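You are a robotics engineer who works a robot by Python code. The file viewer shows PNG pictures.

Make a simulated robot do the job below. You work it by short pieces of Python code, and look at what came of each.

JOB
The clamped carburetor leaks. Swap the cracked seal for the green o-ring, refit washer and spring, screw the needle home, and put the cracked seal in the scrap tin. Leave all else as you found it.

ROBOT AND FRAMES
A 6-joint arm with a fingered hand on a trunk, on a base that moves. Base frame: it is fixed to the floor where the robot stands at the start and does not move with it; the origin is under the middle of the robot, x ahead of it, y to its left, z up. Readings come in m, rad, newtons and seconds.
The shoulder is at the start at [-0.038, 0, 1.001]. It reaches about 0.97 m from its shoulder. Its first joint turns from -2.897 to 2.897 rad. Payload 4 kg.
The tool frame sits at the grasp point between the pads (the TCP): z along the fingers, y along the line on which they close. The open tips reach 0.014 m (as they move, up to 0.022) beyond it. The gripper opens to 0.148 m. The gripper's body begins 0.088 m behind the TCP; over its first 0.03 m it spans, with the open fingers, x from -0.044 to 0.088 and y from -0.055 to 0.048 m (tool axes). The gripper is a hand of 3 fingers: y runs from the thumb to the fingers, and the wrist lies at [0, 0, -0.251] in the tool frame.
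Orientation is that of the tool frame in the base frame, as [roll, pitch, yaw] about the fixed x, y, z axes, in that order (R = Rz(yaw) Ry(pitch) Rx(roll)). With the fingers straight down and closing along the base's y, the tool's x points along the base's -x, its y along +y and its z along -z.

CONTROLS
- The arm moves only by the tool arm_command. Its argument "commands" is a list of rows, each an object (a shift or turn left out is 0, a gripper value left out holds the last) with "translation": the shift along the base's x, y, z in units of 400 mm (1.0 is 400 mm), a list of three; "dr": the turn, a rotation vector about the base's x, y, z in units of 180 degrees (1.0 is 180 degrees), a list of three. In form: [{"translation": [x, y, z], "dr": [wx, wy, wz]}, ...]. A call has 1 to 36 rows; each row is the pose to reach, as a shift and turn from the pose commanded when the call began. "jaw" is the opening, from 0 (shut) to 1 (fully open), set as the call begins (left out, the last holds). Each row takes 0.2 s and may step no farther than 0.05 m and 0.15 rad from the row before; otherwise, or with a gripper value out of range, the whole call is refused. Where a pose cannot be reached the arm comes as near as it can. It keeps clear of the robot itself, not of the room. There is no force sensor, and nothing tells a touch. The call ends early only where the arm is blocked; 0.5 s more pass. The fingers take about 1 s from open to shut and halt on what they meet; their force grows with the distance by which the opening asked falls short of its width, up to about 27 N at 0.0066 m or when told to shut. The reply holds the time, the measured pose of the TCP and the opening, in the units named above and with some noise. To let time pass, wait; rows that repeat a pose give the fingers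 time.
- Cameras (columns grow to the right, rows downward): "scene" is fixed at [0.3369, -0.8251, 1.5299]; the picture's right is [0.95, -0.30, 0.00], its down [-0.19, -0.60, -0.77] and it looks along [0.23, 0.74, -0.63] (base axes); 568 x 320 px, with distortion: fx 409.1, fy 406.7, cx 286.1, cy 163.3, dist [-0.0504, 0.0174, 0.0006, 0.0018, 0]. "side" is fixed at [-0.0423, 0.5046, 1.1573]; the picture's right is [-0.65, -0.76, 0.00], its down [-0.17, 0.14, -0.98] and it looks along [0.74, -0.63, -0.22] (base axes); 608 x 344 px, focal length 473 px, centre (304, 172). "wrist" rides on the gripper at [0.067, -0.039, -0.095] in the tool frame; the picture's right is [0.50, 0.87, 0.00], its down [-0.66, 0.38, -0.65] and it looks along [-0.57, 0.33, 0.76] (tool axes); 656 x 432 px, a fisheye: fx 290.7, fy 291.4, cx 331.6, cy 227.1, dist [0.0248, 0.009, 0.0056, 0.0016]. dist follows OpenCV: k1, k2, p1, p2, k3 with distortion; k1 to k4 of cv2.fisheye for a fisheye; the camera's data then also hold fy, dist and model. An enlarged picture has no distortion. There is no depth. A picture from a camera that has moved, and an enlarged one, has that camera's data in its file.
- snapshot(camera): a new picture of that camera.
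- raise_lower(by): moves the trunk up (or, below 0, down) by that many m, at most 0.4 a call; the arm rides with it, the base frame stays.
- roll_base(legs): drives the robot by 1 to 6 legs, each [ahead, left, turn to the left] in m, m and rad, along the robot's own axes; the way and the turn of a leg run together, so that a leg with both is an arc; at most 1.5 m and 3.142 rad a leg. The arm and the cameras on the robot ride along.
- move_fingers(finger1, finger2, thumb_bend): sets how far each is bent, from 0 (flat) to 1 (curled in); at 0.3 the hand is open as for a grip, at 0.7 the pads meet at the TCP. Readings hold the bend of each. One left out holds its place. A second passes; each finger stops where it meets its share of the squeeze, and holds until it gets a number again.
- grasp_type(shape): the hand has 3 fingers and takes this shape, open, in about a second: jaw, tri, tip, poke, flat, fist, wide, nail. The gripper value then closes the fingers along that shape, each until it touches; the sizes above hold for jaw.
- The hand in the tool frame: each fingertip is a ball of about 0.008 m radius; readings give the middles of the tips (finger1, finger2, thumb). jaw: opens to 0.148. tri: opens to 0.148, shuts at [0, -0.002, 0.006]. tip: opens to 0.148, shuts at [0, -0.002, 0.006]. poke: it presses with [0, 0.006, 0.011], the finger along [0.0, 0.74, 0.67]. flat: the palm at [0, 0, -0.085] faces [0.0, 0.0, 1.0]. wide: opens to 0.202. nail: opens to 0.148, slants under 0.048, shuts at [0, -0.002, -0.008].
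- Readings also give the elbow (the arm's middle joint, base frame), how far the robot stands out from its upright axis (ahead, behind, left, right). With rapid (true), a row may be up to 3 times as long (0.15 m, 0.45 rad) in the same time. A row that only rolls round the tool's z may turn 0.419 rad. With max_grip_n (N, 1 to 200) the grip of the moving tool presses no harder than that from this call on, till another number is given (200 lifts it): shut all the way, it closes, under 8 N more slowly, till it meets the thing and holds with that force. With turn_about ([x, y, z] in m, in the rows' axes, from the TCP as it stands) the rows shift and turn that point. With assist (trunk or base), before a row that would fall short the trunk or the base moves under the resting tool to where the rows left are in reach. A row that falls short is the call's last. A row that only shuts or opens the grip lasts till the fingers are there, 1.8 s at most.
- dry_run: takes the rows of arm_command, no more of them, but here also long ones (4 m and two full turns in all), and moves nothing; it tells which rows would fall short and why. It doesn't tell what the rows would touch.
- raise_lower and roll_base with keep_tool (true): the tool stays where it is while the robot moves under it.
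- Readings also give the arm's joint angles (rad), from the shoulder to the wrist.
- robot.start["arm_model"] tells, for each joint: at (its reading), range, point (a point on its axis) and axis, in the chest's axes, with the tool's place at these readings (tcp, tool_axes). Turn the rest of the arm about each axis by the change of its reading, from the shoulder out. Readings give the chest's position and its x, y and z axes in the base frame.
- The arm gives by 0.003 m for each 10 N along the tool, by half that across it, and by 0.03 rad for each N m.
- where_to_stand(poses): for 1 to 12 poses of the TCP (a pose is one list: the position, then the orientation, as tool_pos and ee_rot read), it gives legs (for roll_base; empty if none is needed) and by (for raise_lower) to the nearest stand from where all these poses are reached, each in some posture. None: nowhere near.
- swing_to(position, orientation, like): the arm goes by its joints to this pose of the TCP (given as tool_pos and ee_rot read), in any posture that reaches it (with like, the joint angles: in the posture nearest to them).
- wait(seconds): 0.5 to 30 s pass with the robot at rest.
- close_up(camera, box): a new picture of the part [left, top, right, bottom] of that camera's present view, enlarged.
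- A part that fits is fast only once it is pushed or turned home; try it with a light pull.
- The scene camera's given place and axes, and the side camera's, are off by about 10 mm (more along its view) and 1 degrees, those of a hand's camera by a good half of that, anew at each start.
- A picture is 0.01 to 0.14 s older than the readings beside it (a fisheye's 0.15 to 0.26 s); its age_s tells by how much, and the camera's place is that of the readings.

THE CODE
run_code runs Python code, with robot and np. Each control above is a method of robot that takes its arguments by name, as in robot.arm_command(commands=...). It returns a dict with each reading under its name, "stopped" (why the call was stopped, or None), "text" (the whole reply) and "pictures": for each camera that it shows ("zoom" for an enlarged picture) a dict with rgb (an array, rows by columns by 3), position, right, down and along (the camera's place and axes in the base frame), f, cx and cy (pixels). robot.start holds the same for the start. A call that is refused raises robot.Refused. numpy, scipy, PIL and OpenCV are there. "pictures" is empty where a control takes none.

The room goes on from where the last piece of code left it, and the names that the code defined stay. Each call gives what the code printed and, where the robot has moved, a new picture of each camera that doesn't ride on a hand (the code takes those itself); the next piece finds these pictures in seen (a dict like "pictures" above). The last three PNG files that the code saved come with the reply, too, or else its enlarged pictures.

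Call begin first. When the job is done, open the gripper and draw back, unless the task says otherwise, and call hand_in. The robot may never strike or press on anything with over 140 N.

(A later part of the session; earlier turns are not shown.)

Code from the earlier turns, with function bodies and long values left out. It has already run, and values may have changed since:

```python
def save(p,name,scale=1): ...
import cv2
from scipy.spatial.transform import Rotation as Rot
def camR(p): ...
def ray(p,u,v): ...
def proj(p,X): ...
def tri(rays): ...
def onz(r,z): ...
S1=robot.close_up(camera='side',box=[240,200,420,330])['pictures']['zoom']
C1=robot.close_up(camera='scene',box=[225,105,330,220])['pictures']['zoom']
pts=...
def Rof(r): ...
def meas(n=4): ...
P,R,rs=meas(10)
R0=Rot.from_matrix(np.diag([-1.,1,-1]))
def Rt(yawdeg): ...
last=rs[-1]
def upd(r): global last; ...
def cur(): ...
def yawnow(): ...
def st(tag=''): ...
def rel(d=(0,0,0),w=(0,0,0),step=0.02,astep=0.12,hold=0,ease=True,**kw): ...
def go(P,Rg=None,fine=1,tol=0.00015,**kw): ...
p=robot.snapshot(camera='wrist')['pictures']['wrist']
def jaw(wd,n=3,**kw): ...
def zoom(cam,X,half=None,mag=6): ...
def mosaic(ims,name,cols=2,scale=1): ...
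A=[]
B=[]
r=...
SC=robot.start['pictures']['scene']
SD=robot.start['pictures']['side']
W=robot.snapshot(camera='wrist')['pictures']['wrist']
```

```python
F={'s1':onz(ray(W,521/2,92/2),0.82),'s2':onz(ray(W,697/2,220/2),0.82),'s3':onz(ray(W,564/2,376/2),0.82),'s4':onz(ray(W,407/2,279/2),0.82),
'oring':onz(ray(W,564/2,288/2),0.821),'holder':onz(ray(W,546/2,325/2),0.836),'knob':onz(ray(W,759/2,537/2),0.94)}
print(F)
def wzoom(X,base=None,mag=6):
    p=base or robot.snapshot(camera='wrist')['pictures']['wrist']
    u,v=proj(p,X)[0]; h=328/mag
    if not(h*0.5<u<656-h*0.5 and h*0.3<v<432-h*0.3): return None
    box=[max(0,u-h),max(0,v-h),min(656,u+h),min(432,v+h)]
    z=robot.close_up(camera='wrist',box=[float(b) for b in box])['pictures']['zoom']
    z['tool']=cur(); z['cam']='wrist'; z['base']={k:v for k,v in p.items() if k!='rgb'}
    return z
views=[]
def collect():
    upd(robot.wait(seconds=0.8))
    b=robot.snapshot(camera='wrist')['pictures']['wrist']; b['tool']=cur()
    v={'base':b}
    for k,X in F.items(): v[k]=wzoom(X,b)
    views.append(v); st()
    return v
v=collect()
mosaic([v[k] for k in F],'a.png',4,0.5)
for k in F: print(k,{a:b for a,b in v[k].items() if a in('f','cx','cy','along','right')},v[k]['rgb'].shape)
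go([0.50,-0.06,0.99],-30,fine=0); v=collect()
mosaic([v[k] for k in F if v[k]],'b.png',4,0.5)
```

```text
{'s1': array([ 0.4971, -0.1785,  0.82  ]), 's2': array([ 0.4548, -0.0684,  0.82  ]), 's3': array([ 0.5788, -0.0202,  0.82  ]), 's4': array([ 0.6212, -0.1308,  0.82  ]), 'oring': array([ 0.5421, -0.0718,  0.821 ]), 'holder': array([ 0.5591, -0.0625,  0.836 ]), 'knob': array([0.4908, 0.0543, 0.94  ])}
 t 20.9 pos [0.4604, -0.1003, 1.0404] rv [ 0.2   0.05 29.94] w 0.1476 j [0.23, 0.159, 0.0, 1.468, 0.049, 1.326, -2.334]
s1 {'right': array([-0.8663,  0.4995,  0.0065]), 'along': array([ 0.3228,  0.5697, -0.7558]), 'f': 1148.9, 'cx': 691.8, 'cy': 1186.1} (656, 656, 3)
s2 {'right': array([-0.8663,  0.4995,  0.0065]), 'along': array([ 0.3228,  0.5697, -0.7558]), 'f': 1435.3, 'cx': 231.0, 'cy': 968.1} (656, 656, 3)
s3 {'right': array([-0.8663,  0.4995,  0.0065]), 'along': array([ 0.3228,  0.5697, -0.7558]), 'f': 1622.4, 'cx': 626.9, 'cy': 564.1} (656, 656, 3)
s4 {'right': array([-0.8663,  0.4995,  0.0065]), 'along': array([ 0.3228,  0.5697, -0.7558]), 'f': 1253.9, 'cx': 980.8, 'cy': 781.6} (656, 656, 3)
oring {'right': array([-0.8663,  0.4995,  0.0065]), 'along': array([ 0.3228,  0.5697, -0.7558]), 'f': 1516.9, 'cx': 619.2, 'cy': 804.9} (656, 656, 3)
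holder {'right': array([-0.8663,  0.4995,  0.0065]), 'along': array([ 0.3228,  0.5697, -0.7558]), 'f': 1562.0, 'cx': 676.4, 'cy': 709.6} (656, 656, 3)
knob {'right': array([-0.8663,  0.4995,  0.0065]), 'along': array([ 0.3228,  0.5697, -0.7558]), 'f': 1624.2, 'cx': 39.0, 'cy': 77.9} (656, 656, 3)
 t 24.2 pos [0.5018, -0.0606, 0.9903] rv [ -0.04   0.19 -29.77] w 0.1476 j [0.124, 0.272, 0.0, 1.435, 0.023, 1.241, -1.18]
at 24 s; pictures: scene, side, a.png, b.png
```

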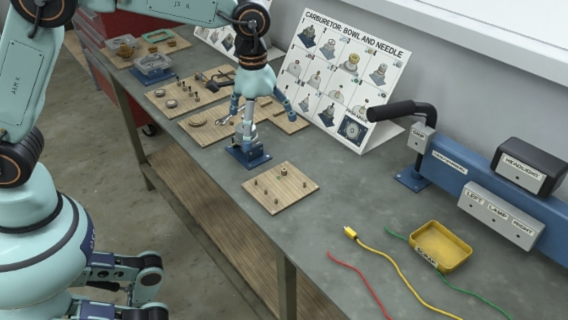

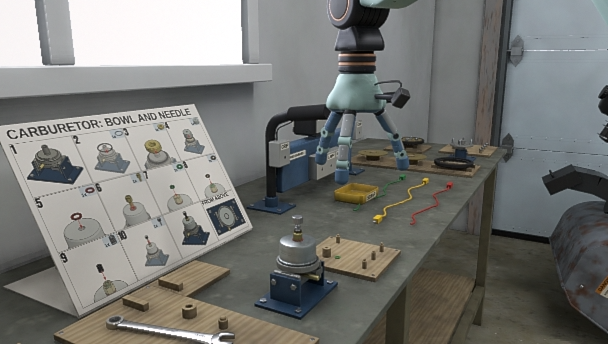

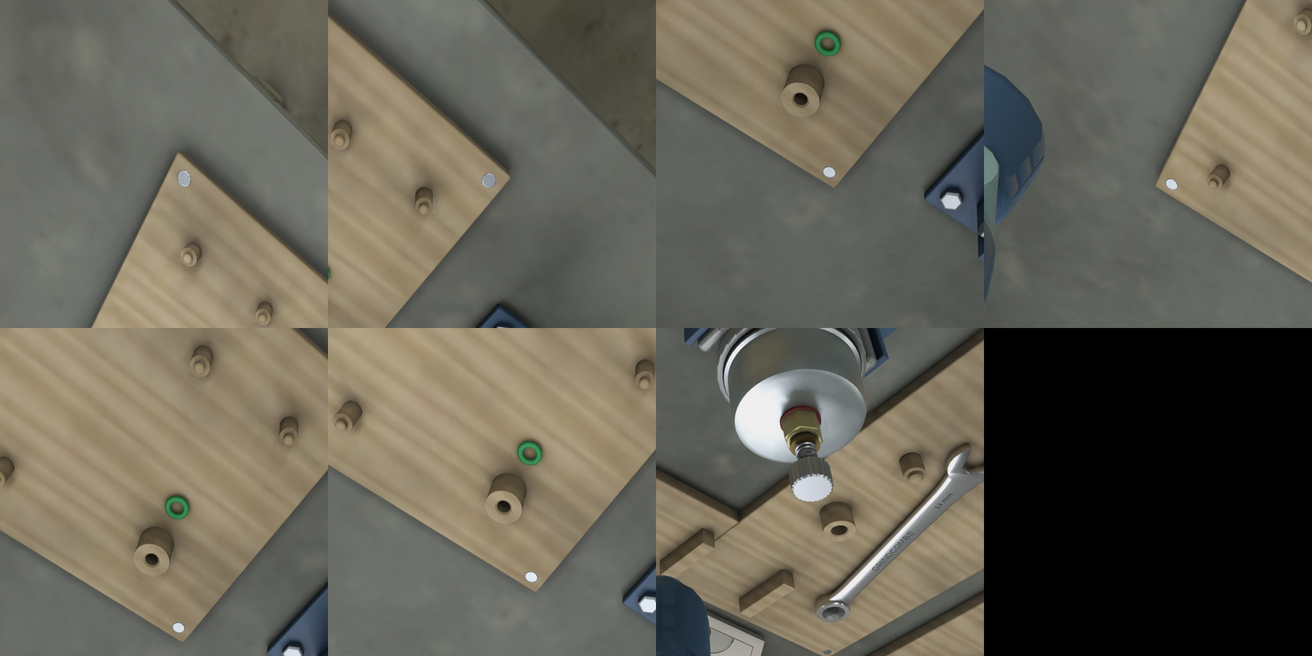

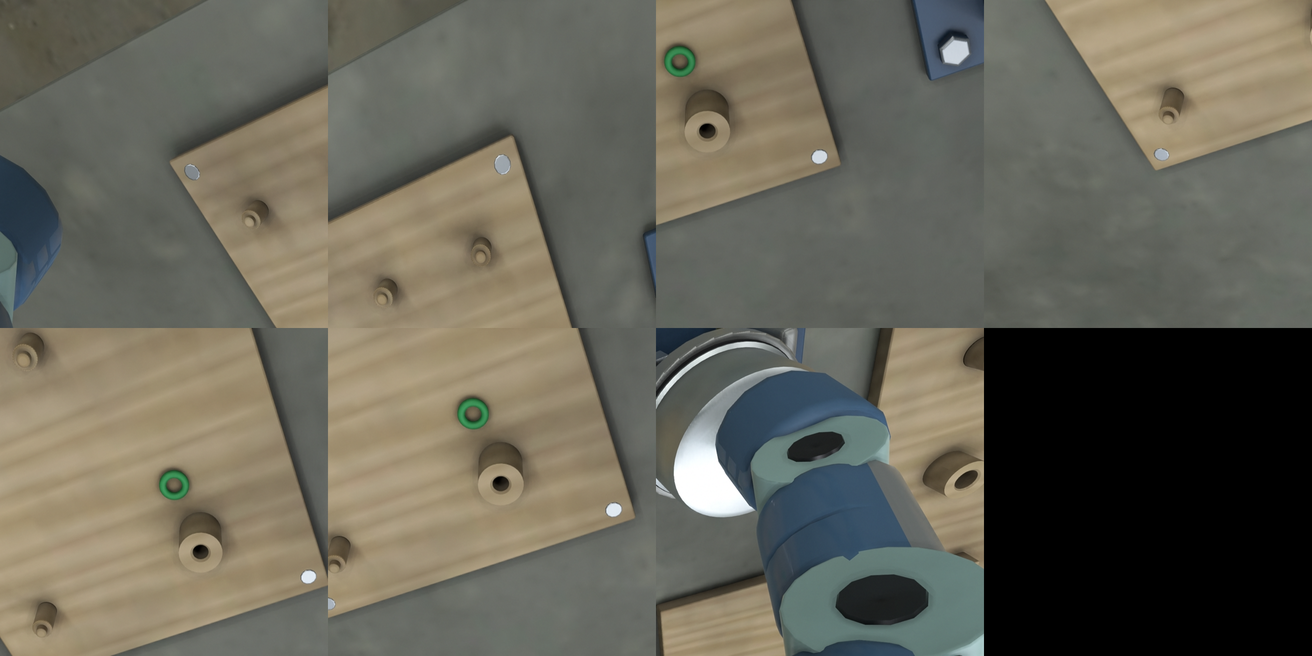

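```python
def tilt(yaw,ax,ay): return Rot.from_rotvec(np.radians([ax,ay,0]))*Rt(yaw)
for P,Rg in [([0.52,-0.02,0.99],Rt(-90)),([0.52,-0.03,0.99],Rt(-150)),([0.50,-0.06,0.99],Rt(-210)),([0.50,-0.08,0.99],Rt(-255)),
             ([0.53,-0.10,0.91],Rt(-255)),([0.53,-0.10,0.91],Rt(-190)),([0.53,-0.10,0.91],Rt(-120)),([0.53,-0.10,0.91],Rt(-45)),([0.53,-0.10,0.91],Rt(30)),
             ([0.52,-0.11,0.93],tilt(30,-18,0)),([0.52,-0.11,0.93],tilt(30,18,0)),([0.52,-0.10,0.93],tilt(20,0,-18)),([0.52,-0.10,0.93],tilt(20,0,15)),([0.52,-0.10,1.0],Rt(30)),([0.50,0.0,1.0],Rt(45))]:
    p,R=cur()
    r=go(P,Rg,fine=0,astep=0.14)
    if r.get('stopped'): break
    collect()
mosaic([v['base'] for v in views[2:]],'a.png',4,0.5)
```

```text
t 27.2 pos [0.5199, -0.0197, 0.9893] rv [  0.07  -0.07 -90.05] w 0.1476 j [0.038, 0.312, 0.0, 1.37, 0.007, 1.262, -0.04]
 t 30.0 pos [0.5186, -0.0296, 0.9901] rv [  -0.22    0.23 -149.98] w 0.1476 j [0.059, 0.316, 0.0, 1.365, 0.014, 1.267, 0.984]
 t 33.1 pos [0.5003, -0.0599, 0.9903] rv [  0.14  -0.08 149.81] w 0.1476 j [0.126, 0.271, 0.0, 1.438, 0.026, 1.237, 1.965]
 t 35.4 pos [0.5004, -0.081, 0.9893] rv [  0.1    0.56 105.17] w 0.1476 j [0.162, 0.283, 0.0, 1.421, 0.028, 1.246, 2.707]
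 t 37.5 pos [0.5289, -0.0982, 0.9096] rv [ -0.17  -0.33 104.88] w 0.1476 j [0.187, 0.428, 0.0, 1.421, 0.044, 1.094, 2.681]
 t 40.5 pos [0.5313, -0.1001, 0.9108] rv [  0.14  -0.41 170.14] w 0.1476 j [0.19, 0.436, 0.0, 1.401, 0.044, 1.112, 1.538]
 t 43.4 pos [0.5303, -0.1016, 0.9102] rv [   0.39    0.02 -119.95] w 0.1476 j [0.192, 0.431, 0.0, 1.414, 0.044, 1.1, 0.316]
 t 46.5 pos [0.5281, -0.1007, 0.9081] rv [ -0.12  -0.52 -45.47] w 0.1476 j [0.185, 0.428, 0.0, 1.421, 0.035, 1.094, -0.976]
 t 49.8 pos [0.5319, -0.098, 0.9118] rv [-0.08  0.16 30.34] w 0.1476 j [0.185, 0.436, 0.0, 1.398, 0.037, 1.115, -2.297]
 t 51.7 pos [0.5185, -0.1092, 0.9302] rv [-17.49   4.96  29.79] w 0.1476 j [0.065, 0.379, 0.0, 1.477, -0.337, 1.1, -2.002]
 t 54.0 pos [0.5217, -0.1117, 0.9297] rv [17.73 -4.71 29.85] w 0.1476 j [0.353, 0.473, 0.0, 1.33, 0.38, 1.29, -2.576]
 t 56.0 pos [0.5191, -0.0999, 0.9301] rv [ -3.08 -18.12  19.82] w 0.1476 j [0.227, 0.209, 0.0, 1.765, 0.183, 0.672, -2.26]
 t 58.5 pos [0.5204, -0.0993, 0.9297] rv [ 2.51 15.06 19.56] w 0.1476 j [0.169, 0.586, 0.0, 1.098, -0.014, 1.524, -2.082]
 t 60.7 pos [0.5201, -0.0998, 0.9998] rv [-0.08  0.16 29.94] w 0.1476 j [0.197, 0.34, 0.0, 1.297, 0.038, 1.312, -2.299]
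 t 63.1 pos [0.4987, -0.0021, 1.0008] rv [-0.39 -0.22 44.95] w 0.1476 j [0.0, 0.244, 0.0, 1.447, -0.003, 1.246, -2.354]
at 63 s; pictures: scene, side, a.png
```

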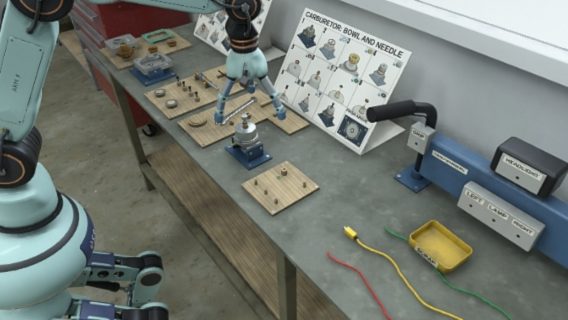

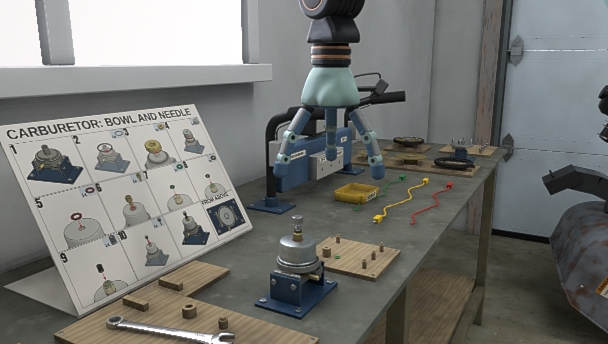

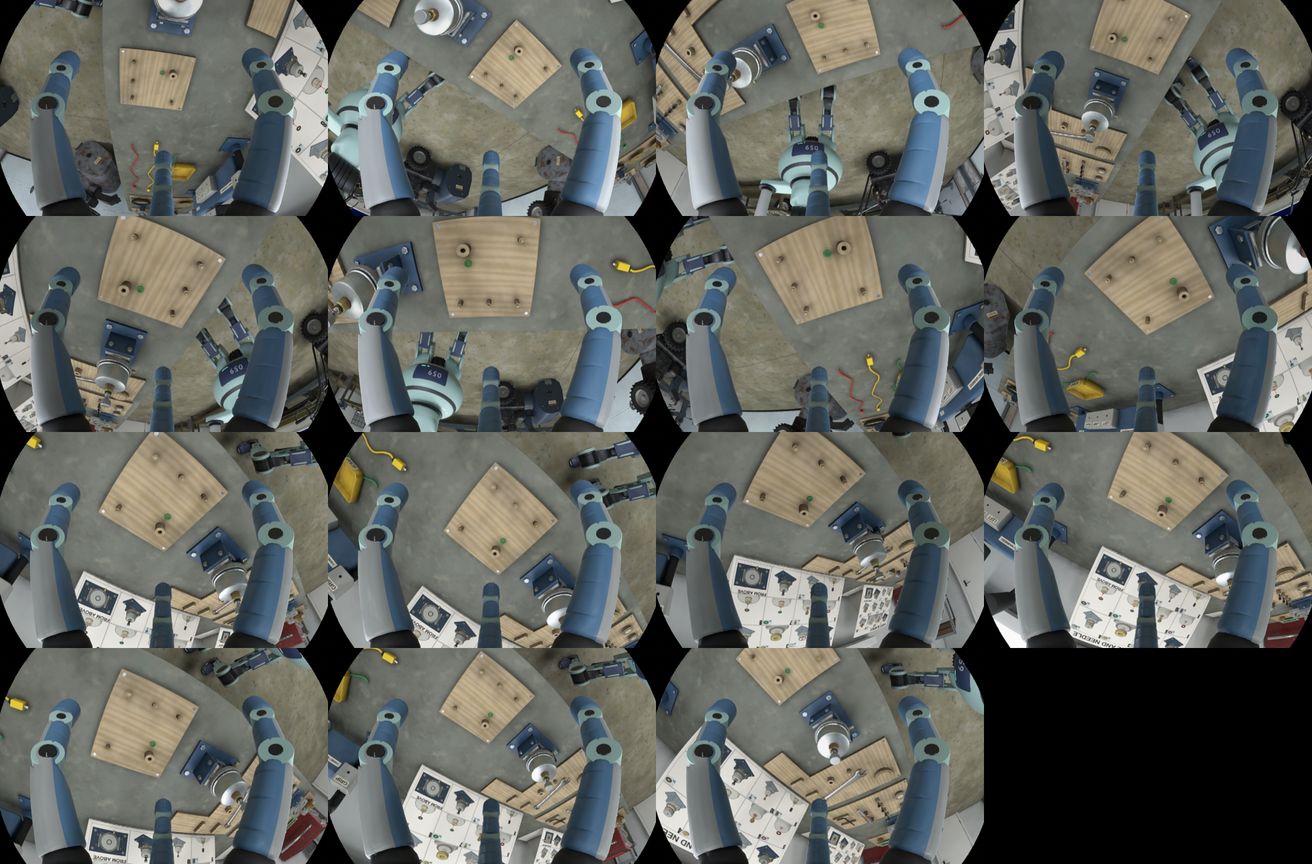

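```python
from scipy.optimize import least_squares, minimize
from scipy.ndimage import map_coordinates, gaussian_filter, label, binary_fill_holes
def rectify(p,X,half=0.015,res=0.0001):
    n=int(round(2*half/res)); a=(np.arange(n)-(n-1)/2)*res
    # picture: up = +x, left = +y
    G=np.zeros((n,n,3)); G[...,0]=X[0]-a[:,None]; G[...,1]=X[1]-a[None,:]; G[...,2]=X[2]
    uv=proj(p,G.reshape(-1,3)).reshape(n,n,2).astype(np.float32)
    im=cv2.remap(np.asarray(p['rgb']),uv[...,0]-PO,uv[...,1]-PO,cv2.INTER_CUBIC)
    def back(c,r): return np.array([X[0]-(r-(n-1)/2)*res,X[1]-(c-(n-1)/2)*res,X[2]])
    return im,back
PO=0.0
def blob(mask,amin,amax,n):
    L,k=label(mask); best=None
    for i in range(1,k+1):
        m=binary_fill_holes(L==i); A=m.sum()
        if amin<A<amax:
            rr,cc=np.nonzero(m)
            if rr.min()==0 or cc.min()==0 or rr.max()==n-1 or cc.max()==n-1: continue
            ev=np.linalg.eigvalsh(np.cov(np.c_[rr,cc].T))
            if ev[1]/ev[0]>1.5 or abs(A/(4*np.pi*np.sqrt(ev[0]*ev[1]))-1)>0.06: continue
            d=np.hypot(rr.mean()-n/2,cc.mean()-n/2)
            if best is None or d<best[0]: best=(d,cc.mean(),rr.mean(),np.sqrt(A/np.pi))
    return best
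def detect(k,p,X):
    im,back=rectify(p,X); f=gaussian_filter(im.astype(float),(1,1,0)); n=im.shape[0]
    if k=='oring': b=blob((f[...,1]-f[...,0])>10,5000,14000,n)
    elif k[0]=='s': b=blob((f[...,2]/(f[...,0]+1))>0.86,1200,4000,n)
    else: b=None
    if b is None: return None,im
    cv2.circle(im,(int(round(b[1])),int(round(b[2]))),int(round(b[3])),(255,0,0),1)
    return (proj(p,back(b[1],b[2]))[0],b[3]),im
obs=[];ims=[]
for i,v in enumerate(views):
    for k in ['s1','s2','s3','s4','oring']:
        if v[k] is None: ims.append(np.zeros((300,300,3),np.uint8)); continue
        d,im=detect(k,v[k],F[k]); ims.append(im)
        if d is not None: obs.append((i,k,v[k],d[0],d[1]))
mosaic(ims,'a.png',10,0.45); print(len(obs))
for k in F:
    o=[ray(p,*uv) for i,kk,p,uv,_ in obs if kk==k]
    if o: X,e=tri(o); print(k,X,np.round(np.array(e)*1000,1), np.mean([o[4] for o in obs if o[1]==k]))
```

```text
60
s1 [ 0.4967 -0.1797  0.8037] [3.7 3.4 6.2 6.8 4.4 5.8 1.3 1.7 2.7] 30.23983734830523
s2 [ 0.4524 -0.062   0.8044] [3.6 4.5 6.5 5.5 5.5 4.  7.4 7.2 1.6 0.9 2.6 2.5 2.1 4.1 5.8] 30.10248480051358
s3 [ 0.5836 -0.013   0.8053] [2.4 4.1 7.3 5.3 4.8 7.8 5.5 1.6 1.1 1.6 1.4 1.4 3.1 4.5] 30.362482979589505
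s4 [ 0.6272 -0.131   0.806 ] [3.  2.5 6.3 4.1 2.3 2.3 0.1 0.7 1.4 1.6 3.1] 30.177913017922382
oring [ 0.5461 -0.0669  0.8059] [1.4 4.8 5.3 4.8 0.1 0.9 1.5 1.2 0.8 2.4 3.4] 54.35978981530395
at 63 s; pictures: a.png
```

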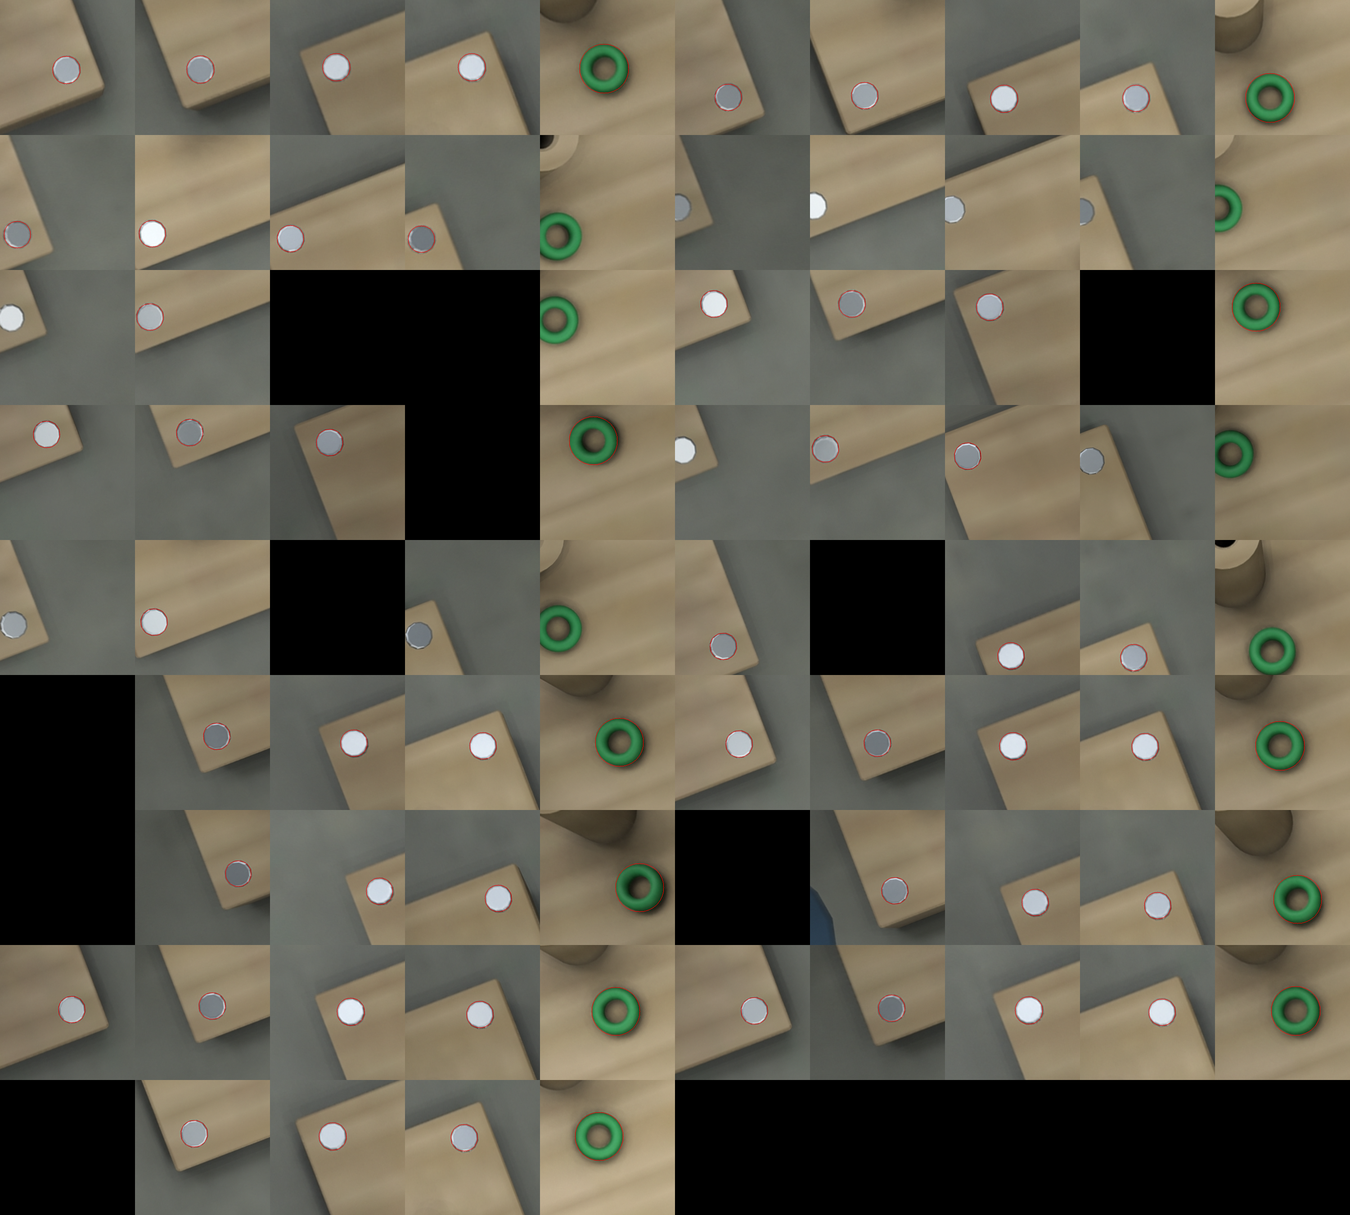

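```python
def corr(p,x):
    # x: 6-vector in camera axes (shift, rotvec)
    q=dict(p); Rm=camR(p); U,_,Vt=np.linalg.svd(Rm); Rm=U@Vt
    q['position']=np.array(p['position'])+Rm@x[:3]
    Rn=Rm@Rot.from_rotvec(x[3:6]).as_matrix()
    q['right'],q['down'],q['along']=Rn[:,0],Rn[:,1],Rn[:,2]
    return q
names=['s1','s2','s3','s4','oring']
def ba(obs,x0,F0):
    def res(x):
        out=[]
        for i,k,p,uv,_ in obs:
            o,d=ray(corr(p,x[:6]),*uv); X=x[6+3*names.index(k):][:3]
            out.append(np.cross(X-o,d)*1000)
        return np.concatenate(out)
    s=least_squares(res,np.r_[x0,np.concatenate([F0[k] for k in names])],x_scale=0.001)
    return s
s=ba(obs,np.zeros(6),F); XW=s.x[:6]
for j,k in enumerate(names): F[k]=s.x[6+3*j:9+3*j]
print(XW,F,np.sqrt(np.mean(s.fun**2)))
obs=[]
for i,v in enumerate(views):
    for k in names:
        if v[k] is None: continue
        d,im=detect(k,corr(v[k],XW),F[k])
        if d is not None: obs.append((i,k,v[k],d[0],d[1]))
s=ba(obs,XW,F); XW=s.x[:6]
for j,k in enumerate(names): F[k]=s.x[6+3*j:9+3*j]
print(len(obs),XW,F,np.sqrt(np.mean(s.fun**2)))
cov=np.linalg.inv(s.jac.T@s.jac)*np.mean(s.fun**2)*1.5; print(np.sqrt(np.diag(cov))*1000)
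e=np.linalg.norm(s.fun.reshape(-1,3),axis=1)
for i in range(len(views)): print(i,[round(float(e[j]),2) for j,o in enumerate(obs) if o[0]==i])
print({k:np.mean([o[4] for o in obs if o[1]==k]) for k in names})
```

```text
[ 0.0046  0.0012  0.0062  0.0046 -0.0048  0.0127] {'s1': array([ 0.4947, -0.1745,  0.8066]), 's2': array([ 0.4528, -0.0608,  0.8077]), 's3': array([ 0.5806, -0.0134,  0.8072]), 's4': array([ 0.6225, -0.1272,  0.8071]), 'oring': array([ 0.5422, -0.0652,  0.8085]), 'holder': array([ 0.5591, -0.0625,  0.836 ]), 'knob': array([0.4908, 0.0543, 0.94  ])} 0.4003051321322194
75 [ 0.0048  0.001   0.0061  0.0043 -0.0053  0.0118] {'s1': array([ 0.4947, -0.1746,  0.8072]), 's2': array([ 0.4528, -0.0609,  0.8074]), 's3': array([ 0.5806, -0.0136,  0.8071]), 's4': array([ 0.6225, -0.1274,  0.8073]), 'oring': array([ 0.542 , -0.0655,  0.8087]), 'holder': array([ 0.5591, -0.0625,  0.836 ]), 'knob': array([0.4908, 0.0543, 0.94  ])} 0.4213594743548741
[0.3725 0.4501 0.4341 1.3036 1.462  1.3743 0.2084 0.2645 0.6961 0.1889 0.1789 0.5949 0.2224 0.2475 0.5954 0.3242 0.2286 0.6268 0.1472 0.1503 0.6055]
0 [0.94, 1.04, 1.04, 0.93, 1.05]
1 [0.65, 0.67, 0.4, 0.47, 0.52]
2 [0.74, 0.83, 0.8, 0.94, 0.78]
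3 [0.58, 0.59, 0.81, 0.38, 0.63]
4 [0.8, 0.52, 0.67]
5 [0.95, 0.8, 0.8, 0.86]
6 [0.34, 0.26, 0.16, 0.19]
7 [0.28, 0.41, 0.15, 0.25, 0.24]
8 [1.3, 1.07, 0.98, 1.13]
9 [0.62, 1.0, 0.83, 0.79]
10 [0.32, 0.87, 0.84, 0.61]
11 [0.1, 0.25, 0.12, 0.21, 0.05]
12 [0.81, 1.05, 1.17, 1.06]
13 [0.32, 0.2, 0.51, 0.21]
14 [0.07, 0.21, 0.32, 0.42, 0.27]
15 [1.14, 1.15, 1.29, 1.49, 1.26]
16 [0.18, 0.31, 0.22, 0.2]
{'s1': np.float64(31.411738081547718), 's2': np.float64(31.19364614849121), 's3': np.float64(31.42913512185929), 's4': np.float64(31.13137853359662), 'oring': np.float64(56.057611436219474)}
at 63 s; pictures: none, as the robot has not moved
```

```python
def ba2(obs,sp=0.0005,sr=0.003,so=0.00003):
    nv=len(views)
    def res(x):
        out=[]
        for i,k,p,uv,_ in obs:
            o,d=ray(corr(corr(p,x[:6]),x[21+6*i:27+6*i]),*uv); X=x[6+3*names.index(k):][:3]
            out.append(np.cross(X-o,d)/so)
        V=x[21:].reshape(-1,6)
        return np.concatenate(out+[(V[:,:3]/sp).ravel(),(V[:,3:]/sr).ravel()])
    return least_squares(res,np.r_[XW,np.concatenate([F[k] for k in names]),np.zeros(6*nv)],x_scale=0.001)
s2=ba2(obs)
print(s2.x[:6],s2.x[6:21].reshape(-1,3))
e=np.linalg.norm(s2.fun[:3*len(obs)].reshape(-1,3),axis=1)*0.03
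for i in range(len(views)):
    Rm=camR(views[i]['base']); x=s2.x[21+6*i:27+6*i]
    print(i,np.round(Rm@x[:3]*1000,2),np.round(Rm@x[3:]*1000,2),[round(float(e[j]),2) for j,o in enumerate(obs) if o[0]==i])
for v in views[:6]:
    p,R=v['base']['tool']; print(R.inv().apply(v['base']['position']-p), R.inv().apply(v['base']['along']),R.inv().apply(v['base']['right']))
```

```text
[ 0.004   0.0019  0.0059  0.0067 -0.0024  0.0116] [[ 0.4949 -0.1746  0.808 ]
 [ 0.4528 -0.0611  0.808 ]
 [ 0.5804 -0.0138  0.8079]
 [ 0.6225 -0.1273  0.8079]
 [ 0.542  -0.0656  0.8094]]
0 [-0.26 -0.73 -0.67] [-0.63 -1.45 -0.05] [0.02, 0.02, 0.02, 0.03, 0.03]
1 [ 0.29 -0.28  0.17] [-1.78  0.86  0.42] [0.02, 0.02, 0.0, 0.02, 0.04]
2 [ 0.13 -0.07  0.11] [-2.54 -1.26 -0.58] [0.01, 0.03, 0.02, 0.01, 0.03]
3 [-0.24  0.15  0.37] [ 1.2   0.16 -0.04] [0.01, 0.02, 0.02, 0.02, 0.03]
4 [ 0.4  -0.42  0.52] [ 0.66 -0.86  0.17] [0.02, 0.03, 0.03]
5 [-0.64 -0.04 -0.11] [-0.62  1.22 -0.8 ] [0.01, 0.02, 0.02, 0.02]
6 [ 0.1   0.12 -0.24] [-0.54  1.99 -0.46] [0.01, 0.01, 0.03, 0.04]
7 [-0.03 -0.44 -0.15] [ 0.04 -1.2  -0.17] [0.01, 0.03, 0.01, 0.02, 0.03]
8 [-0.48  0.97 -0.57] [-0.73 -0.54 -1.43] [0.01, 0.02, 0.0, 0.02]
9 [0.37 0.32 0.49] [ 0.57 -0.6   0.54] [0.02, 0.02, 0.03, 0.01]
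10 [-0.27  0.23 -0.91] [-1.1   0.57 -0.14] [0.02, 0.03, 0.01, 0.03]
11 [ 0.46 -0.01  0.31] [-1.06  2.25 -0.05] [0.01, 0.03, 0.01, 0.02, 0.04]
12 [ 0.57 -0.29  0.59] [ 0.54 -0.69 -0.56] [0.01, 0.03, 0.01, 0.01]
13 [-0.2  -0.12  0.72] [-1.83  0.23 -0.35] [0.01, 0.01, 0.02, 0.04]
14 [-0.33 -0.41 -0.52] [ 1.13 -0.31  0.2 ] [0.03, 0.01, 0.02, 0.04, 0.02]
15 [ 0.12  1.1  -0.05] [ 0.36 -0.32  1.72] [0.01, 0.01, 0.03, 0.03, 0.01]
16 [ 0.   -0.08 -0.04] [ 0.64 -0.12 -0.21] [0.01, 0.01, 0.0, 0.01]
[ 0.0671 -0.0384 -0.0957] [-0.5641  0.3298  0.757 ] [ 0.5014  0.8652 -0.0034]
[ 0.0694 -0.0396 -0.0944] [-0.5683  0.3253  0.7556] [0.4988 0.8667 0.0019]
[ 0.0674 -0.0405 -0.0947] [-0.5655  0.3265  0.7573] [0.501  0.8655 0.0009]
[ 0.0673 -0.0386 -0.0941] [-0.5664  0.3289  0.7557] [ 0.4993  0.8664 -0.0028]
[ 0.0665 -0.0376 -0.0944] [-0.5641  0.3282  0.7577] [ 0.501   0.8655 -0.0018]
[ 0.0674 -0.0401 -0.0956] [-0.5664  0.3262  0.7568] [0.5016 0.865  0.0026]
at 63 s; pictures: none, as the robot has not moved
```

```python
Mp=np.mean([v['base']['tool'][1].inv().apply(v['base']['position']-v['base']['tool'][0]) for v in views],axis=0)
MR=Rot.concatenate([v['base']['tool'][1].inv()*Rot.from_matrix(camR(v['base'])) for v in views]).mean()
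print(Mp,MR.as_matrix().T)
def fromtool(p,tool=None):
    P,R=tool or p['tool']; q=dict(p); q['position']=P+R.apply(Mp); Rn=(R*MR).as_matrix()
    q['right'],q['down'],q['along']=Rn[:,0],Rn[:,1],Rn[:,2]; return q
obsT=[(i,k,fromtool(p),uv,r) for i,k,p,uv,r in obs]
sT=ba(obsT,XW,F); print(sT.x[:6],sT.x[6:].reshape(-1,3),np.sqrt(np.mean(sT.fun**2)))
for i,v in enumerate(views):
    b=v['base']; q=fromtool(b)
    print(i,np.round((q['position']-b['position'])*1000,2),np.round((Rot.from_matrix(camR(q))*Rot.from_matrix(camR(b)).inv()).as_rotvec()*1000,2),[np.round((v[k]['position']-b['position'])*1000,1).tolist() for k in ['oring'] if v[k]])
```

```text
[ 0.0679 -0.0392 -0.0949] [[ 0.4996  0.8663 -0.0005]
 [-0.6555  0.3776 -0.654 ]
 [-0.5664  0.327   0.7565]]
[ 0.0042  0.0015  0.0074  0.0057 -0.0028  0.0097] [[ 0.4955 -0.1733  0.8082]
 [ 0.4538 -0.0607  0.8085]
 [ 0.5803 -0.0137  0.8086]
 [ 0.6225 -0.1261  0.8083]
 [ 0.5423 -0.0651  0.81  ]] 0.5239058156038454
0 [-0.36 -1.04 -0.87] [-0.77 -2.9  -2.1 ] [[0.0, 0.0, 0.0]]
1 [ 1.5  -0.36  0.44] [2.39 1.28 0.93] [[0.0, 0.0, 0.0]]
2 [1.35 0.58 0.21] [-0.45 -1.86 -1.62] [[0.0, 0.0, 0.0]]
3 [0.27 0.8  0.78] [2.31 1.41 0.29] [[0.0, 0.0, 0.0]]
4 [2.06 0.63 0.46] [ 1.39  1.88 -1.61] [[0.0, 0.0, 0.0]]
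5 [-0.73 -0.78 -0.75] [-1.82  2.56 -2.43] [[0.0, 0.0, 0.0]]
6 [0.31 0.76 0.43] [-0.69  0.7   1.17] [[0.0, 0.0, 0.0]]
7 [0.96 0.89 0.32] [ 1.78 -1.95  1.21] [[0.0, 0.0, 0.0]]
8 [ 0.05  1.43 -0.49] [ 1.81 -1.05 -0.23] [[0.0, 0.0, 0.0]]
9 [-0.47 -0.02 -0.8 ] [ 1.58 -2.38 -0.3 ] [[0.0, 0.0, 0.0]]
10 [ 0.36  1.37 -0.5 ] [-0.18 -1.15  0.73] [[0.0, 0.0, 0.0]]
11 [-0.34  1.2   0.58] [-1.1  -0.97  2.49] [[0.0, 0.0, 0.0]]
12 [1.53 0.18 0.14] [ 0.43 -0.78  1.22] [[0.0, 0.0, 0.0]]
13 [0.53 0.11 0.53] [-0.72 -0.34 -0.04] [[0.0, 0.0, 0.0]]
14 [-0.24  0.22 -0.33] [ 1.56 -0.65  0.54] [[0.0, 0.0, 0.0]]
15 [ 0.38  2.45 -0.6 ] [-0.92 -0.04 -0.23] [[0.0, 0.0, 0.0]]
16 [ 0.2  -0.87  0.4 ] [-0.63  0.82 -0.42] [[0.0, 0.0, 0.0]]
at 63 s; pictures: none, as the robot has not moved
```

```python
tg=[([0.50,-0.06,0.99],Rt(-30)),([0.52,-0.02,0.99],Rt(-90)),([0.52,-0.03,0.99],Rt(-150)),([0.50,-0.06,0.99],Rt(-210)),([0.50,-0.08,0.99],Rt(-255)),
             ([0.53,-0.10,0.91],Rt(-255)),([0.53,-0.10,0.91],Rt(-190)),([0.53,-0.10,0.91],Rt(-120)),([0.53,-0.10,0.91],Rt(-45)),([0.53,-0.10,0.91],Rt(30)),
             ([0.52,-0.11,0.93],tilt(30,-18,0)),([0.52,-0.11,0.93],tilt(30,18,0)),([0.52,-0.10,0.93],tilt(20,0,-18)),([0.52,-0.10,0.93],tilt(20,0,15)),([0.52,-0.10,1.0],Rt(30)),([0.50,0.0,1.0],Rt(45))]
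Pc=np.array([0.46,-0.10,1.04]);Rc=Rt(30); cmds=[(Pc,Rc)]
for i,(P,Rg) in enumerate(tg):
    p,R=views[i]['base']['tool']
    Pc=Pc+np.array(P)-p; Rc=(Rg*R.inv())*Rc; cmds.append((Pc,Rc))
for i,v in enumerate(views):
    p,R=v['base']['tool']; print(i,np.round((p-cmds[i][0])*1000,2),np.round((R*cmds[i][1].inv()).as_rotvec()*1000,2))
obsC=[(i,k,fromtool(p,cmds[i]),uv,r) for i,k,p,uv,r in obs]
sC=ba(obsC,XW,F); print(sC.x[:6],sC.x[6:].reshape(-1,3),np.sqrt(np.mean(sC.fun**2)))
```

```text
0 [ 0.4 -0.3  0.4] [ 3.11  1.79 -1.01]
1 [ 2.2 -0.9  0.7] [3.23 1.6  3.  ]
2 [ 2.1 -0.6 -0. ] [ 2.98 -3.59  2.21]
3 [ 0.7 -0.2  0.1] [ 0.5  -0.86  2.6 ]
4 [ 1.  -0.1  0.4] [ 1.03  0.58 -0.79]
5 [ 1.4 -1.1 -0.3] [-4.71  5.97  2.19]
6 [ 0.3  0.7 -0.7] [-2.29  0.83  0.18]
7 [1.6 0.6 0.1] [ 3.15 -0.55  2.72]
8 [ 1.9 -1.   0.3] [ 4.62 -1.98  3.53]
9 [-0.  -1.7 -1.6] [-2.16 -3.51 -4.68]
10 [1.9 0.3 0.2] [ 0.8  -0.7   1.32]
11 [0.4 1.1 0.4] [1.27 4.41 1.49]
12 [ 2.1 -0.6  0.1] [3.67 3.02 5.61]
13 [ 1.2 -0.5  0.2] [ 4.83 -1.1   5.67]
14 [ 1.6  0.2 -0.1] [ 4.    2.34 -3.24]
15 [ 1.7  0.4 -0.3] [ 2.2   5.45 -3.09]
16 [ 0.4 -1.7  0.5] [-3.94 -0.24 -3.89]
[0.0023 0.0026 0.0049 0.0058 0.0062 0.0104] [[ 0.4946 -0.1743  0.8084]
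 [ 0.4518 -0.0606  0.8084]
 [ 0.5796 -0.0123  0.8083]
 [ 0.6225 -0.126   0.8081]
 [ 0.5414 -0.0645  0.8096]] 0.40869586810495473
at 63 s; pictures: none, as the robot has not moved
```

```python
def blend(p,cmd,tool=None,w=(0.4,0.2,0.4)):
    qs=[p,fromtool(p,tool),fromtool(p,cmd)]; q=dict(p)
    q['position']=sum(wi*np.array(a['position']) for wi,a in zip(w,qs))
    Rn=Rot.concatenate([Rot.from_matrix(camR(a)) for a in qs]).mean(weights=w).as_matrix()
    q['right'],q['down'],q['along']=Rn[:,0],Rn[:,1],Rn[:,2]; return q
for w in [(0.5,0.0,0.5),(0.5,0.5,0),(0.34,0.33,0.33),(0.4,0.2,0.4)]:
    obsB=[(i,k,blend(p,cmds[i],w=w),uv,r) for i,k,p,uv,r in obs]
    sB=ba(obsB,XW,F); print(w,sB.x[:6],np.sqrt(np.mean(sB.fun**2)))
print(sB.x[6:].reshape(-1,3))
s3=ba2(obsB,sp=0.0003,sr=0.0015)
print(s3.x[:6],s3.x[6:21].reshape(-1,3))
XW=s3.x[:6]
for j,k in enumerate(names): F[k]=s3.x[6+3*j:9+3*j]
VP=s3.x[21:].reshape(-1,6)
def truecam(i,p): return corr(corr(blend(p,cmds[i],tool=views[i]['base']['tool']),XW),VP[i])
# true tool pose vs commanded
Mq=corr({'position':Mp,'right':MR.as_matrix()[:,0],'down':MR.as_matrix()[:,1],'along':MR.as_matrix()[:,2]},XW)
CP=Mq['position'];CR=Rot.from_matrix(camR(Mq)); print(CP,CR.as_matrix().T)
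def toolof(q):
    R=Rot.from_matrix(camR(q))*CR.inv(); return q['position']-R.apply(CP),R
for i,v in enumerate(views):
    p,R=toolof(truecam(i,v['base'])); print(i,np.round((p-cmds[i][0])*1000,2),np.round((R*cmds[i][1].inv()).as_rotvec()*1000,2))
ims=[rectify(truecam(i,v['knob']),[0.4915,0.060,0.927],0.025,0.00015)[0] for i,v in enumerate(views) if v['knob']]
print([i for i,v in enumerate(views) if v['knob']])
mosaic(ims,'a.png',4)
```

```text
(0.5, 0.0, 0.5) [0.0035 0.0017 0.0055 0.0051 0.0005 0.0111] 0.2702938467099543
(0.5, 0.5, 0) [ 0.0045  0.0012  0.0068  0.005  -0.0041  0.0108] 0.33357013929834856
(0.34, 0.33, 0.33) [ 0.0038  0.0016  0.0061  0.0053 -0.0007  0.0106] 0.24037756101857893
(0.4, 0.2, 0.4) [ 0.0037  0.0017  0.0059  0.0052 -0.0002  0.0108] 0.2326017743347283
[[ 0.4948 -0.1742  0.8079]
 [ 0.4526 -0.0607  0.808 ]
 [ 0.5801 -0.0131  0.8078]
 [ 0.6225 -0.1266  0.8078]
 [ 0.5418 -0.065   0.8093]]
[ 0.0038  0.0024  0.0058  0.0063 -0.0009  0.0112] [[ 0.4949 -0.1739  0.8089]
 [ 0.4528 -0.0607  0.8088]
 [ 0.58   -0.0133  0.8088]
 [ 0.6222 -0.1265  0.8088]
 [ 0.5418 -0.0651  0.8103]]
[ 0.065  -0.0331 -0.092 ] [[ 0.4917  0.8708 -0.0071]
 [-0.6646  0.37   -0.6492]
 [-0.5626  0.3239  0.7606]]
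0 [-0.01  0.34  0.31] [3.01 2.21 0.83]
1 [ 0.67 -0.83  0.41] [-1.31  1.26  2.28]
2 [ 0.72 -0.8  -0.06] [ 0.79 -1.89  2.8 ]
3 [ 0.31 -0.4  -0.35] [ 0.18 -1.56  1.9 ]
4 [ 0.   -0.75 -0.  ] [-0.11 -0.86  0.77]
5 [ 1.26 -0.27  0.21] [-1.95  2.16  3.2 ]
6 [-0.01  0.5  -1.17] [-1.55  0.55 -1.88]
7 [ 0.56 -0.17 -0.15] [ 2.   -0.29  1.07]
8 [ 1.16 -0.87  0.5 ] [ 2.04 -1.06  2.09]
9 [ 0.33 -0.86 -0.32] [-2.69 -1.75 -3.72]
10 [ 0.85 -0.57 -0.23] [-0.54  0.09  0.26]
11 [0.54 0.04 0.09] [ 0.91  5.43 -1.15]
12 [ 0.91 -0.51  0.54] [3.14 1.86 3.1 ]
13 [ 0.31 -0.39  0.3 ] [ 3.41 -1.35  4.87]
14 [ 0.99 -0.07 -0.22] [ 2.66  1.6  -3.61]
15 [ 0.91 -0.31  0.21] [ 2.68  3.61 -1.52]
16 [ 0.18 -0.75  0.21] [-2.83 -1.09 -3.86]
[0, 1, 2, 3, 4, 5, 6, 10, 11, 12, 13, 14, 15, 16]
at 63 s; pictures: a.png
```

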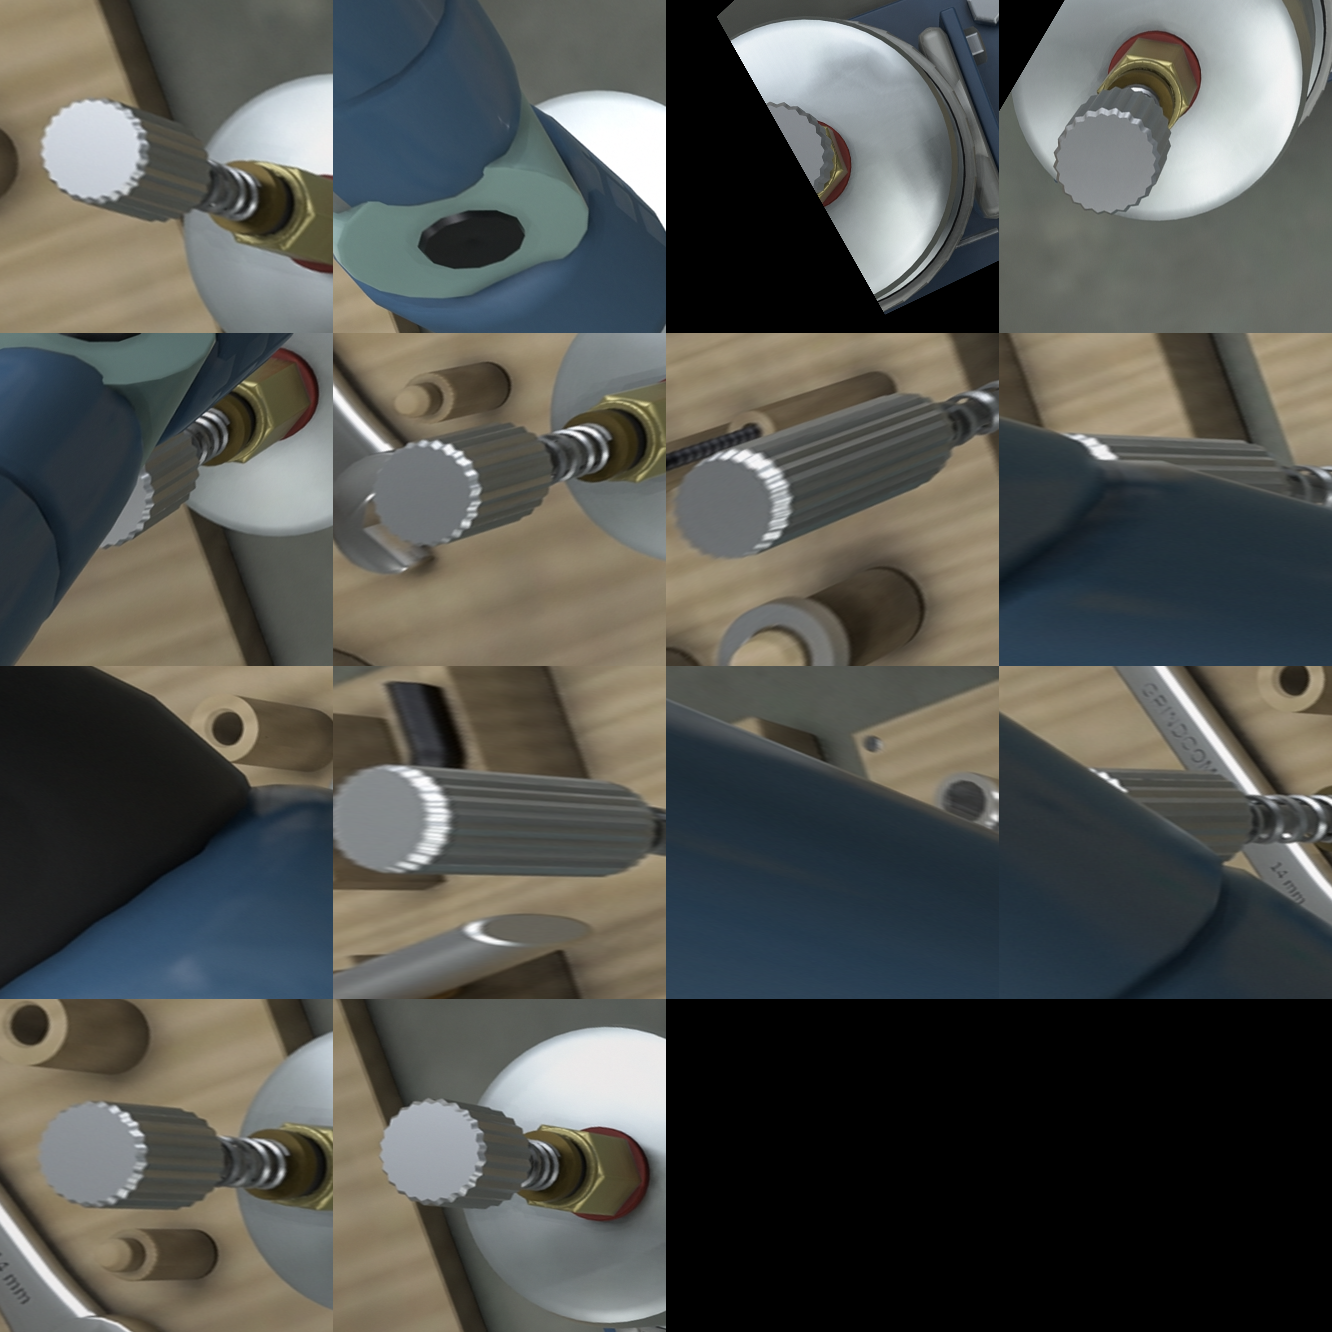

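```python
rays=[]
for i,(c,r) in {0:(94,150),3:(107,163),5:(94,160),6:(62,172),12:(52,154),15:(89,155),16:(98,151)}.items():
    q=truecam(i,views[i]['knob']); im,back=rectify(q,[0.4915,0.060,0.927],0.025,0.00015)
    X=back(c,r); d=X-q['position']; rays.append((q['position'],d/np.linalg.norm(d)))
X,e=tri(rays); print(X,np.round(np.array(e)*1000,2)); F['knob']=X
def bestpic(i,X):
    best=None
    for k,p in views[i].items():
        if k=='base' or p is None: continue
        q=truecam(i,p); u,v=proj(q,X)[0]; m=min(u,v,p['rgb'].shape[1]-u,p['rgb'].shape[0]-v)
        if best is None or m>best[0]: best=(m,q)
    return best[1] if best[0]>40 else None
G={'holder':[0.5605,-0.0555,0.825],'pegA':[0.5945,-0.1185,0.825],'peg1':[0.480,-0.0695,0.825],'peg2':[0.495,-0.1097,0.825],'peg3':[0.5095,-0.150,0.825]}
ims=[];sel={}
for k,X in G.items():
    l=[(i,bestpic(i,X)) for i in [6,7,8,9,10,11,2,3,4,5,1,0]]; l=[a for a in l if a[1] is not None][:6]; sel[k]=l
    print(k,[a[0] for a in l])
    for j in range(6):
        if j<len(l):
            im=rectify(l[j][1],X,0.011,0.0001)[0]; cv2.drawMarker(im,(110,110),(255,0,0),cv2.MARKER_CROSS,10,1); ims.append(im)
        else: ims.append(np.zeros((220,220,3),np.uint8))
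mosaic(ims,'a.png',6)
```

```text
[0.4931 0.0683 0.9293] [0.04 0.19 0.28 0.24 0.23 0.17 0.37]
holder [6, 7, 8, 9, 10, 11]
pegA [7, 8, 9, 10, 11, 2]
peg1 [6, 7, 8, 10, 11, 2]
peg2 [2, 3, 4, 1, 0]
peg3 [6, 7, 8, 9, 11, 2]
at 63 s; pictures: a.png
```

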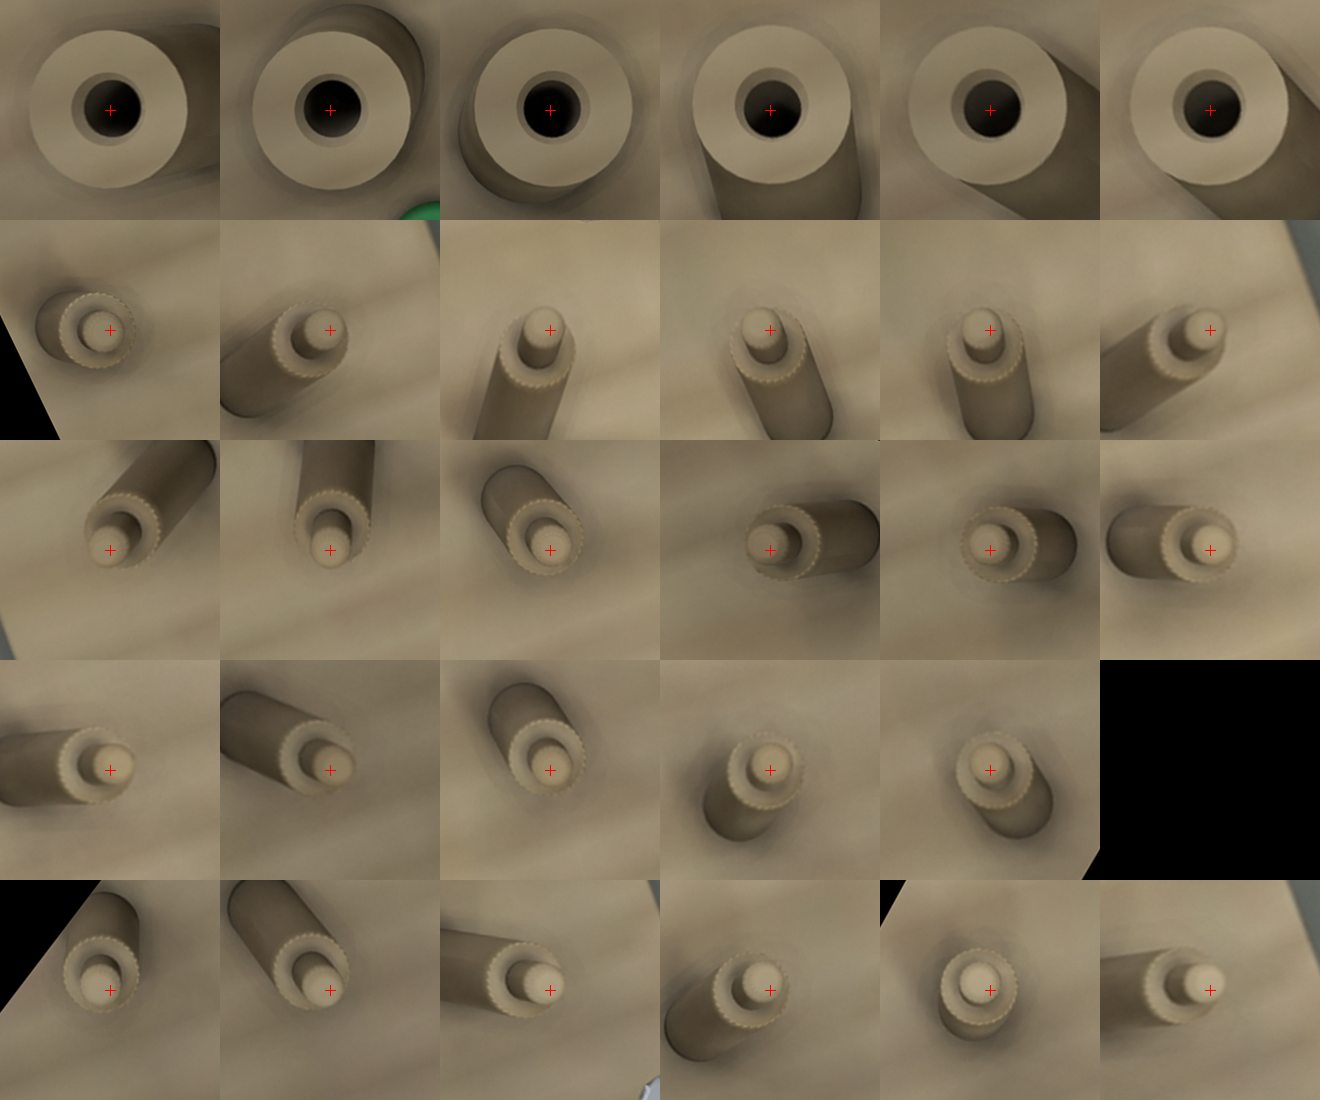

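```python
F.update(holder=np.array([0.5607,-0.0556,0.8255]),pegA=np.array([0.5945,-0.1178,0.825]),peg1=np.array([0.4806,-0.0695,0.825]),peg2=np.array([0.4955,-0.1098,0.825]),peg3=np.array([0.5101,-0.1491,0.825]))
# first rough fit from earlier clicks
XF={}
def fitfixed(cam,ob,x0=None):
    def res(x):
        return np.concatenate([(proj(corr(p,x),X)[0]-np.array(uv))*2800/p['f']/0.7 for p,X,uv in ob]+[x[:3]/0.010,x[3:]/0.017])
    s=least_squares(res,np.zeros(6) if x0 is None else x0,x_scale=0.001); XF[cam]=s.x; print(cam,s.x,np.round(s.fun[:-6]*0.7,1))
fitfixed('side',[(S1,F[k],a) for k,(a,b) in pts.items()])
fitfixed('scene',[(C1,F[k],b) for k,(a,b) in pts.items()])
def fz(cam,X,mag=6):
    base={'side':(608,344),'scene':(568,320)}[cam]
    u,v=proj(corr(robot.start['pictures'][cam],XF[cam]),X)[0]
    hw,hh=base[0]/2/mag,base[1]/2/mag
    u=np.clip(u,hw,base[0]-hw);v=np.clip(v,hh,base[1]-hh)
    z=robot.close_up(camera=cam,box=[float(u-hw),float(v-hh),float(u+hw),float(v+hh)])['pictures']['zoom']
    z['cam']=cam; return z
FZ={}
ims=[]
for cam in ['side','scene']:
    for k in ['s1','s2','s3','s4','oring','holder','knob']:
        z=fz(cam,F[k]); FZ[cam,k]=z; q=corr(z,XF[cam]); u,v=proj(q,F[k])[0]
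        M=np.array([[3,0,135-3*u],[0,3,135-3*v]]); im=cv2.warpAffine(z['rgb'],M,(270,270),flags=cv2.INTER_CUBIC)
        cv2.drawMarker(im,(135,135),(255,0,0),cv2.MARKER_CROSS,8,1); ims.append(im)
mosaic(ims,'a.png',5)
```

```text
side [-0.0043 -0.006   0.0179 -0.0125 -0.0021 -0.0016] [ 0.1  0.5 -1.1  0.1 -0.5 -1.   0.5  1.1  0.  -0.8  0.8 -0.5  0.1  0.6]
scene [-0.0073 -0.0031  0.0044 -0.0228 -0.0067  0.0146] [ 0.4  0.4 -0.3  0.4  0.2 -0.1  0.5 -0.6 -0.9 -1.   0.4  1.1 -0.2 -0.1]
at 63 s; pictures: a.png
```

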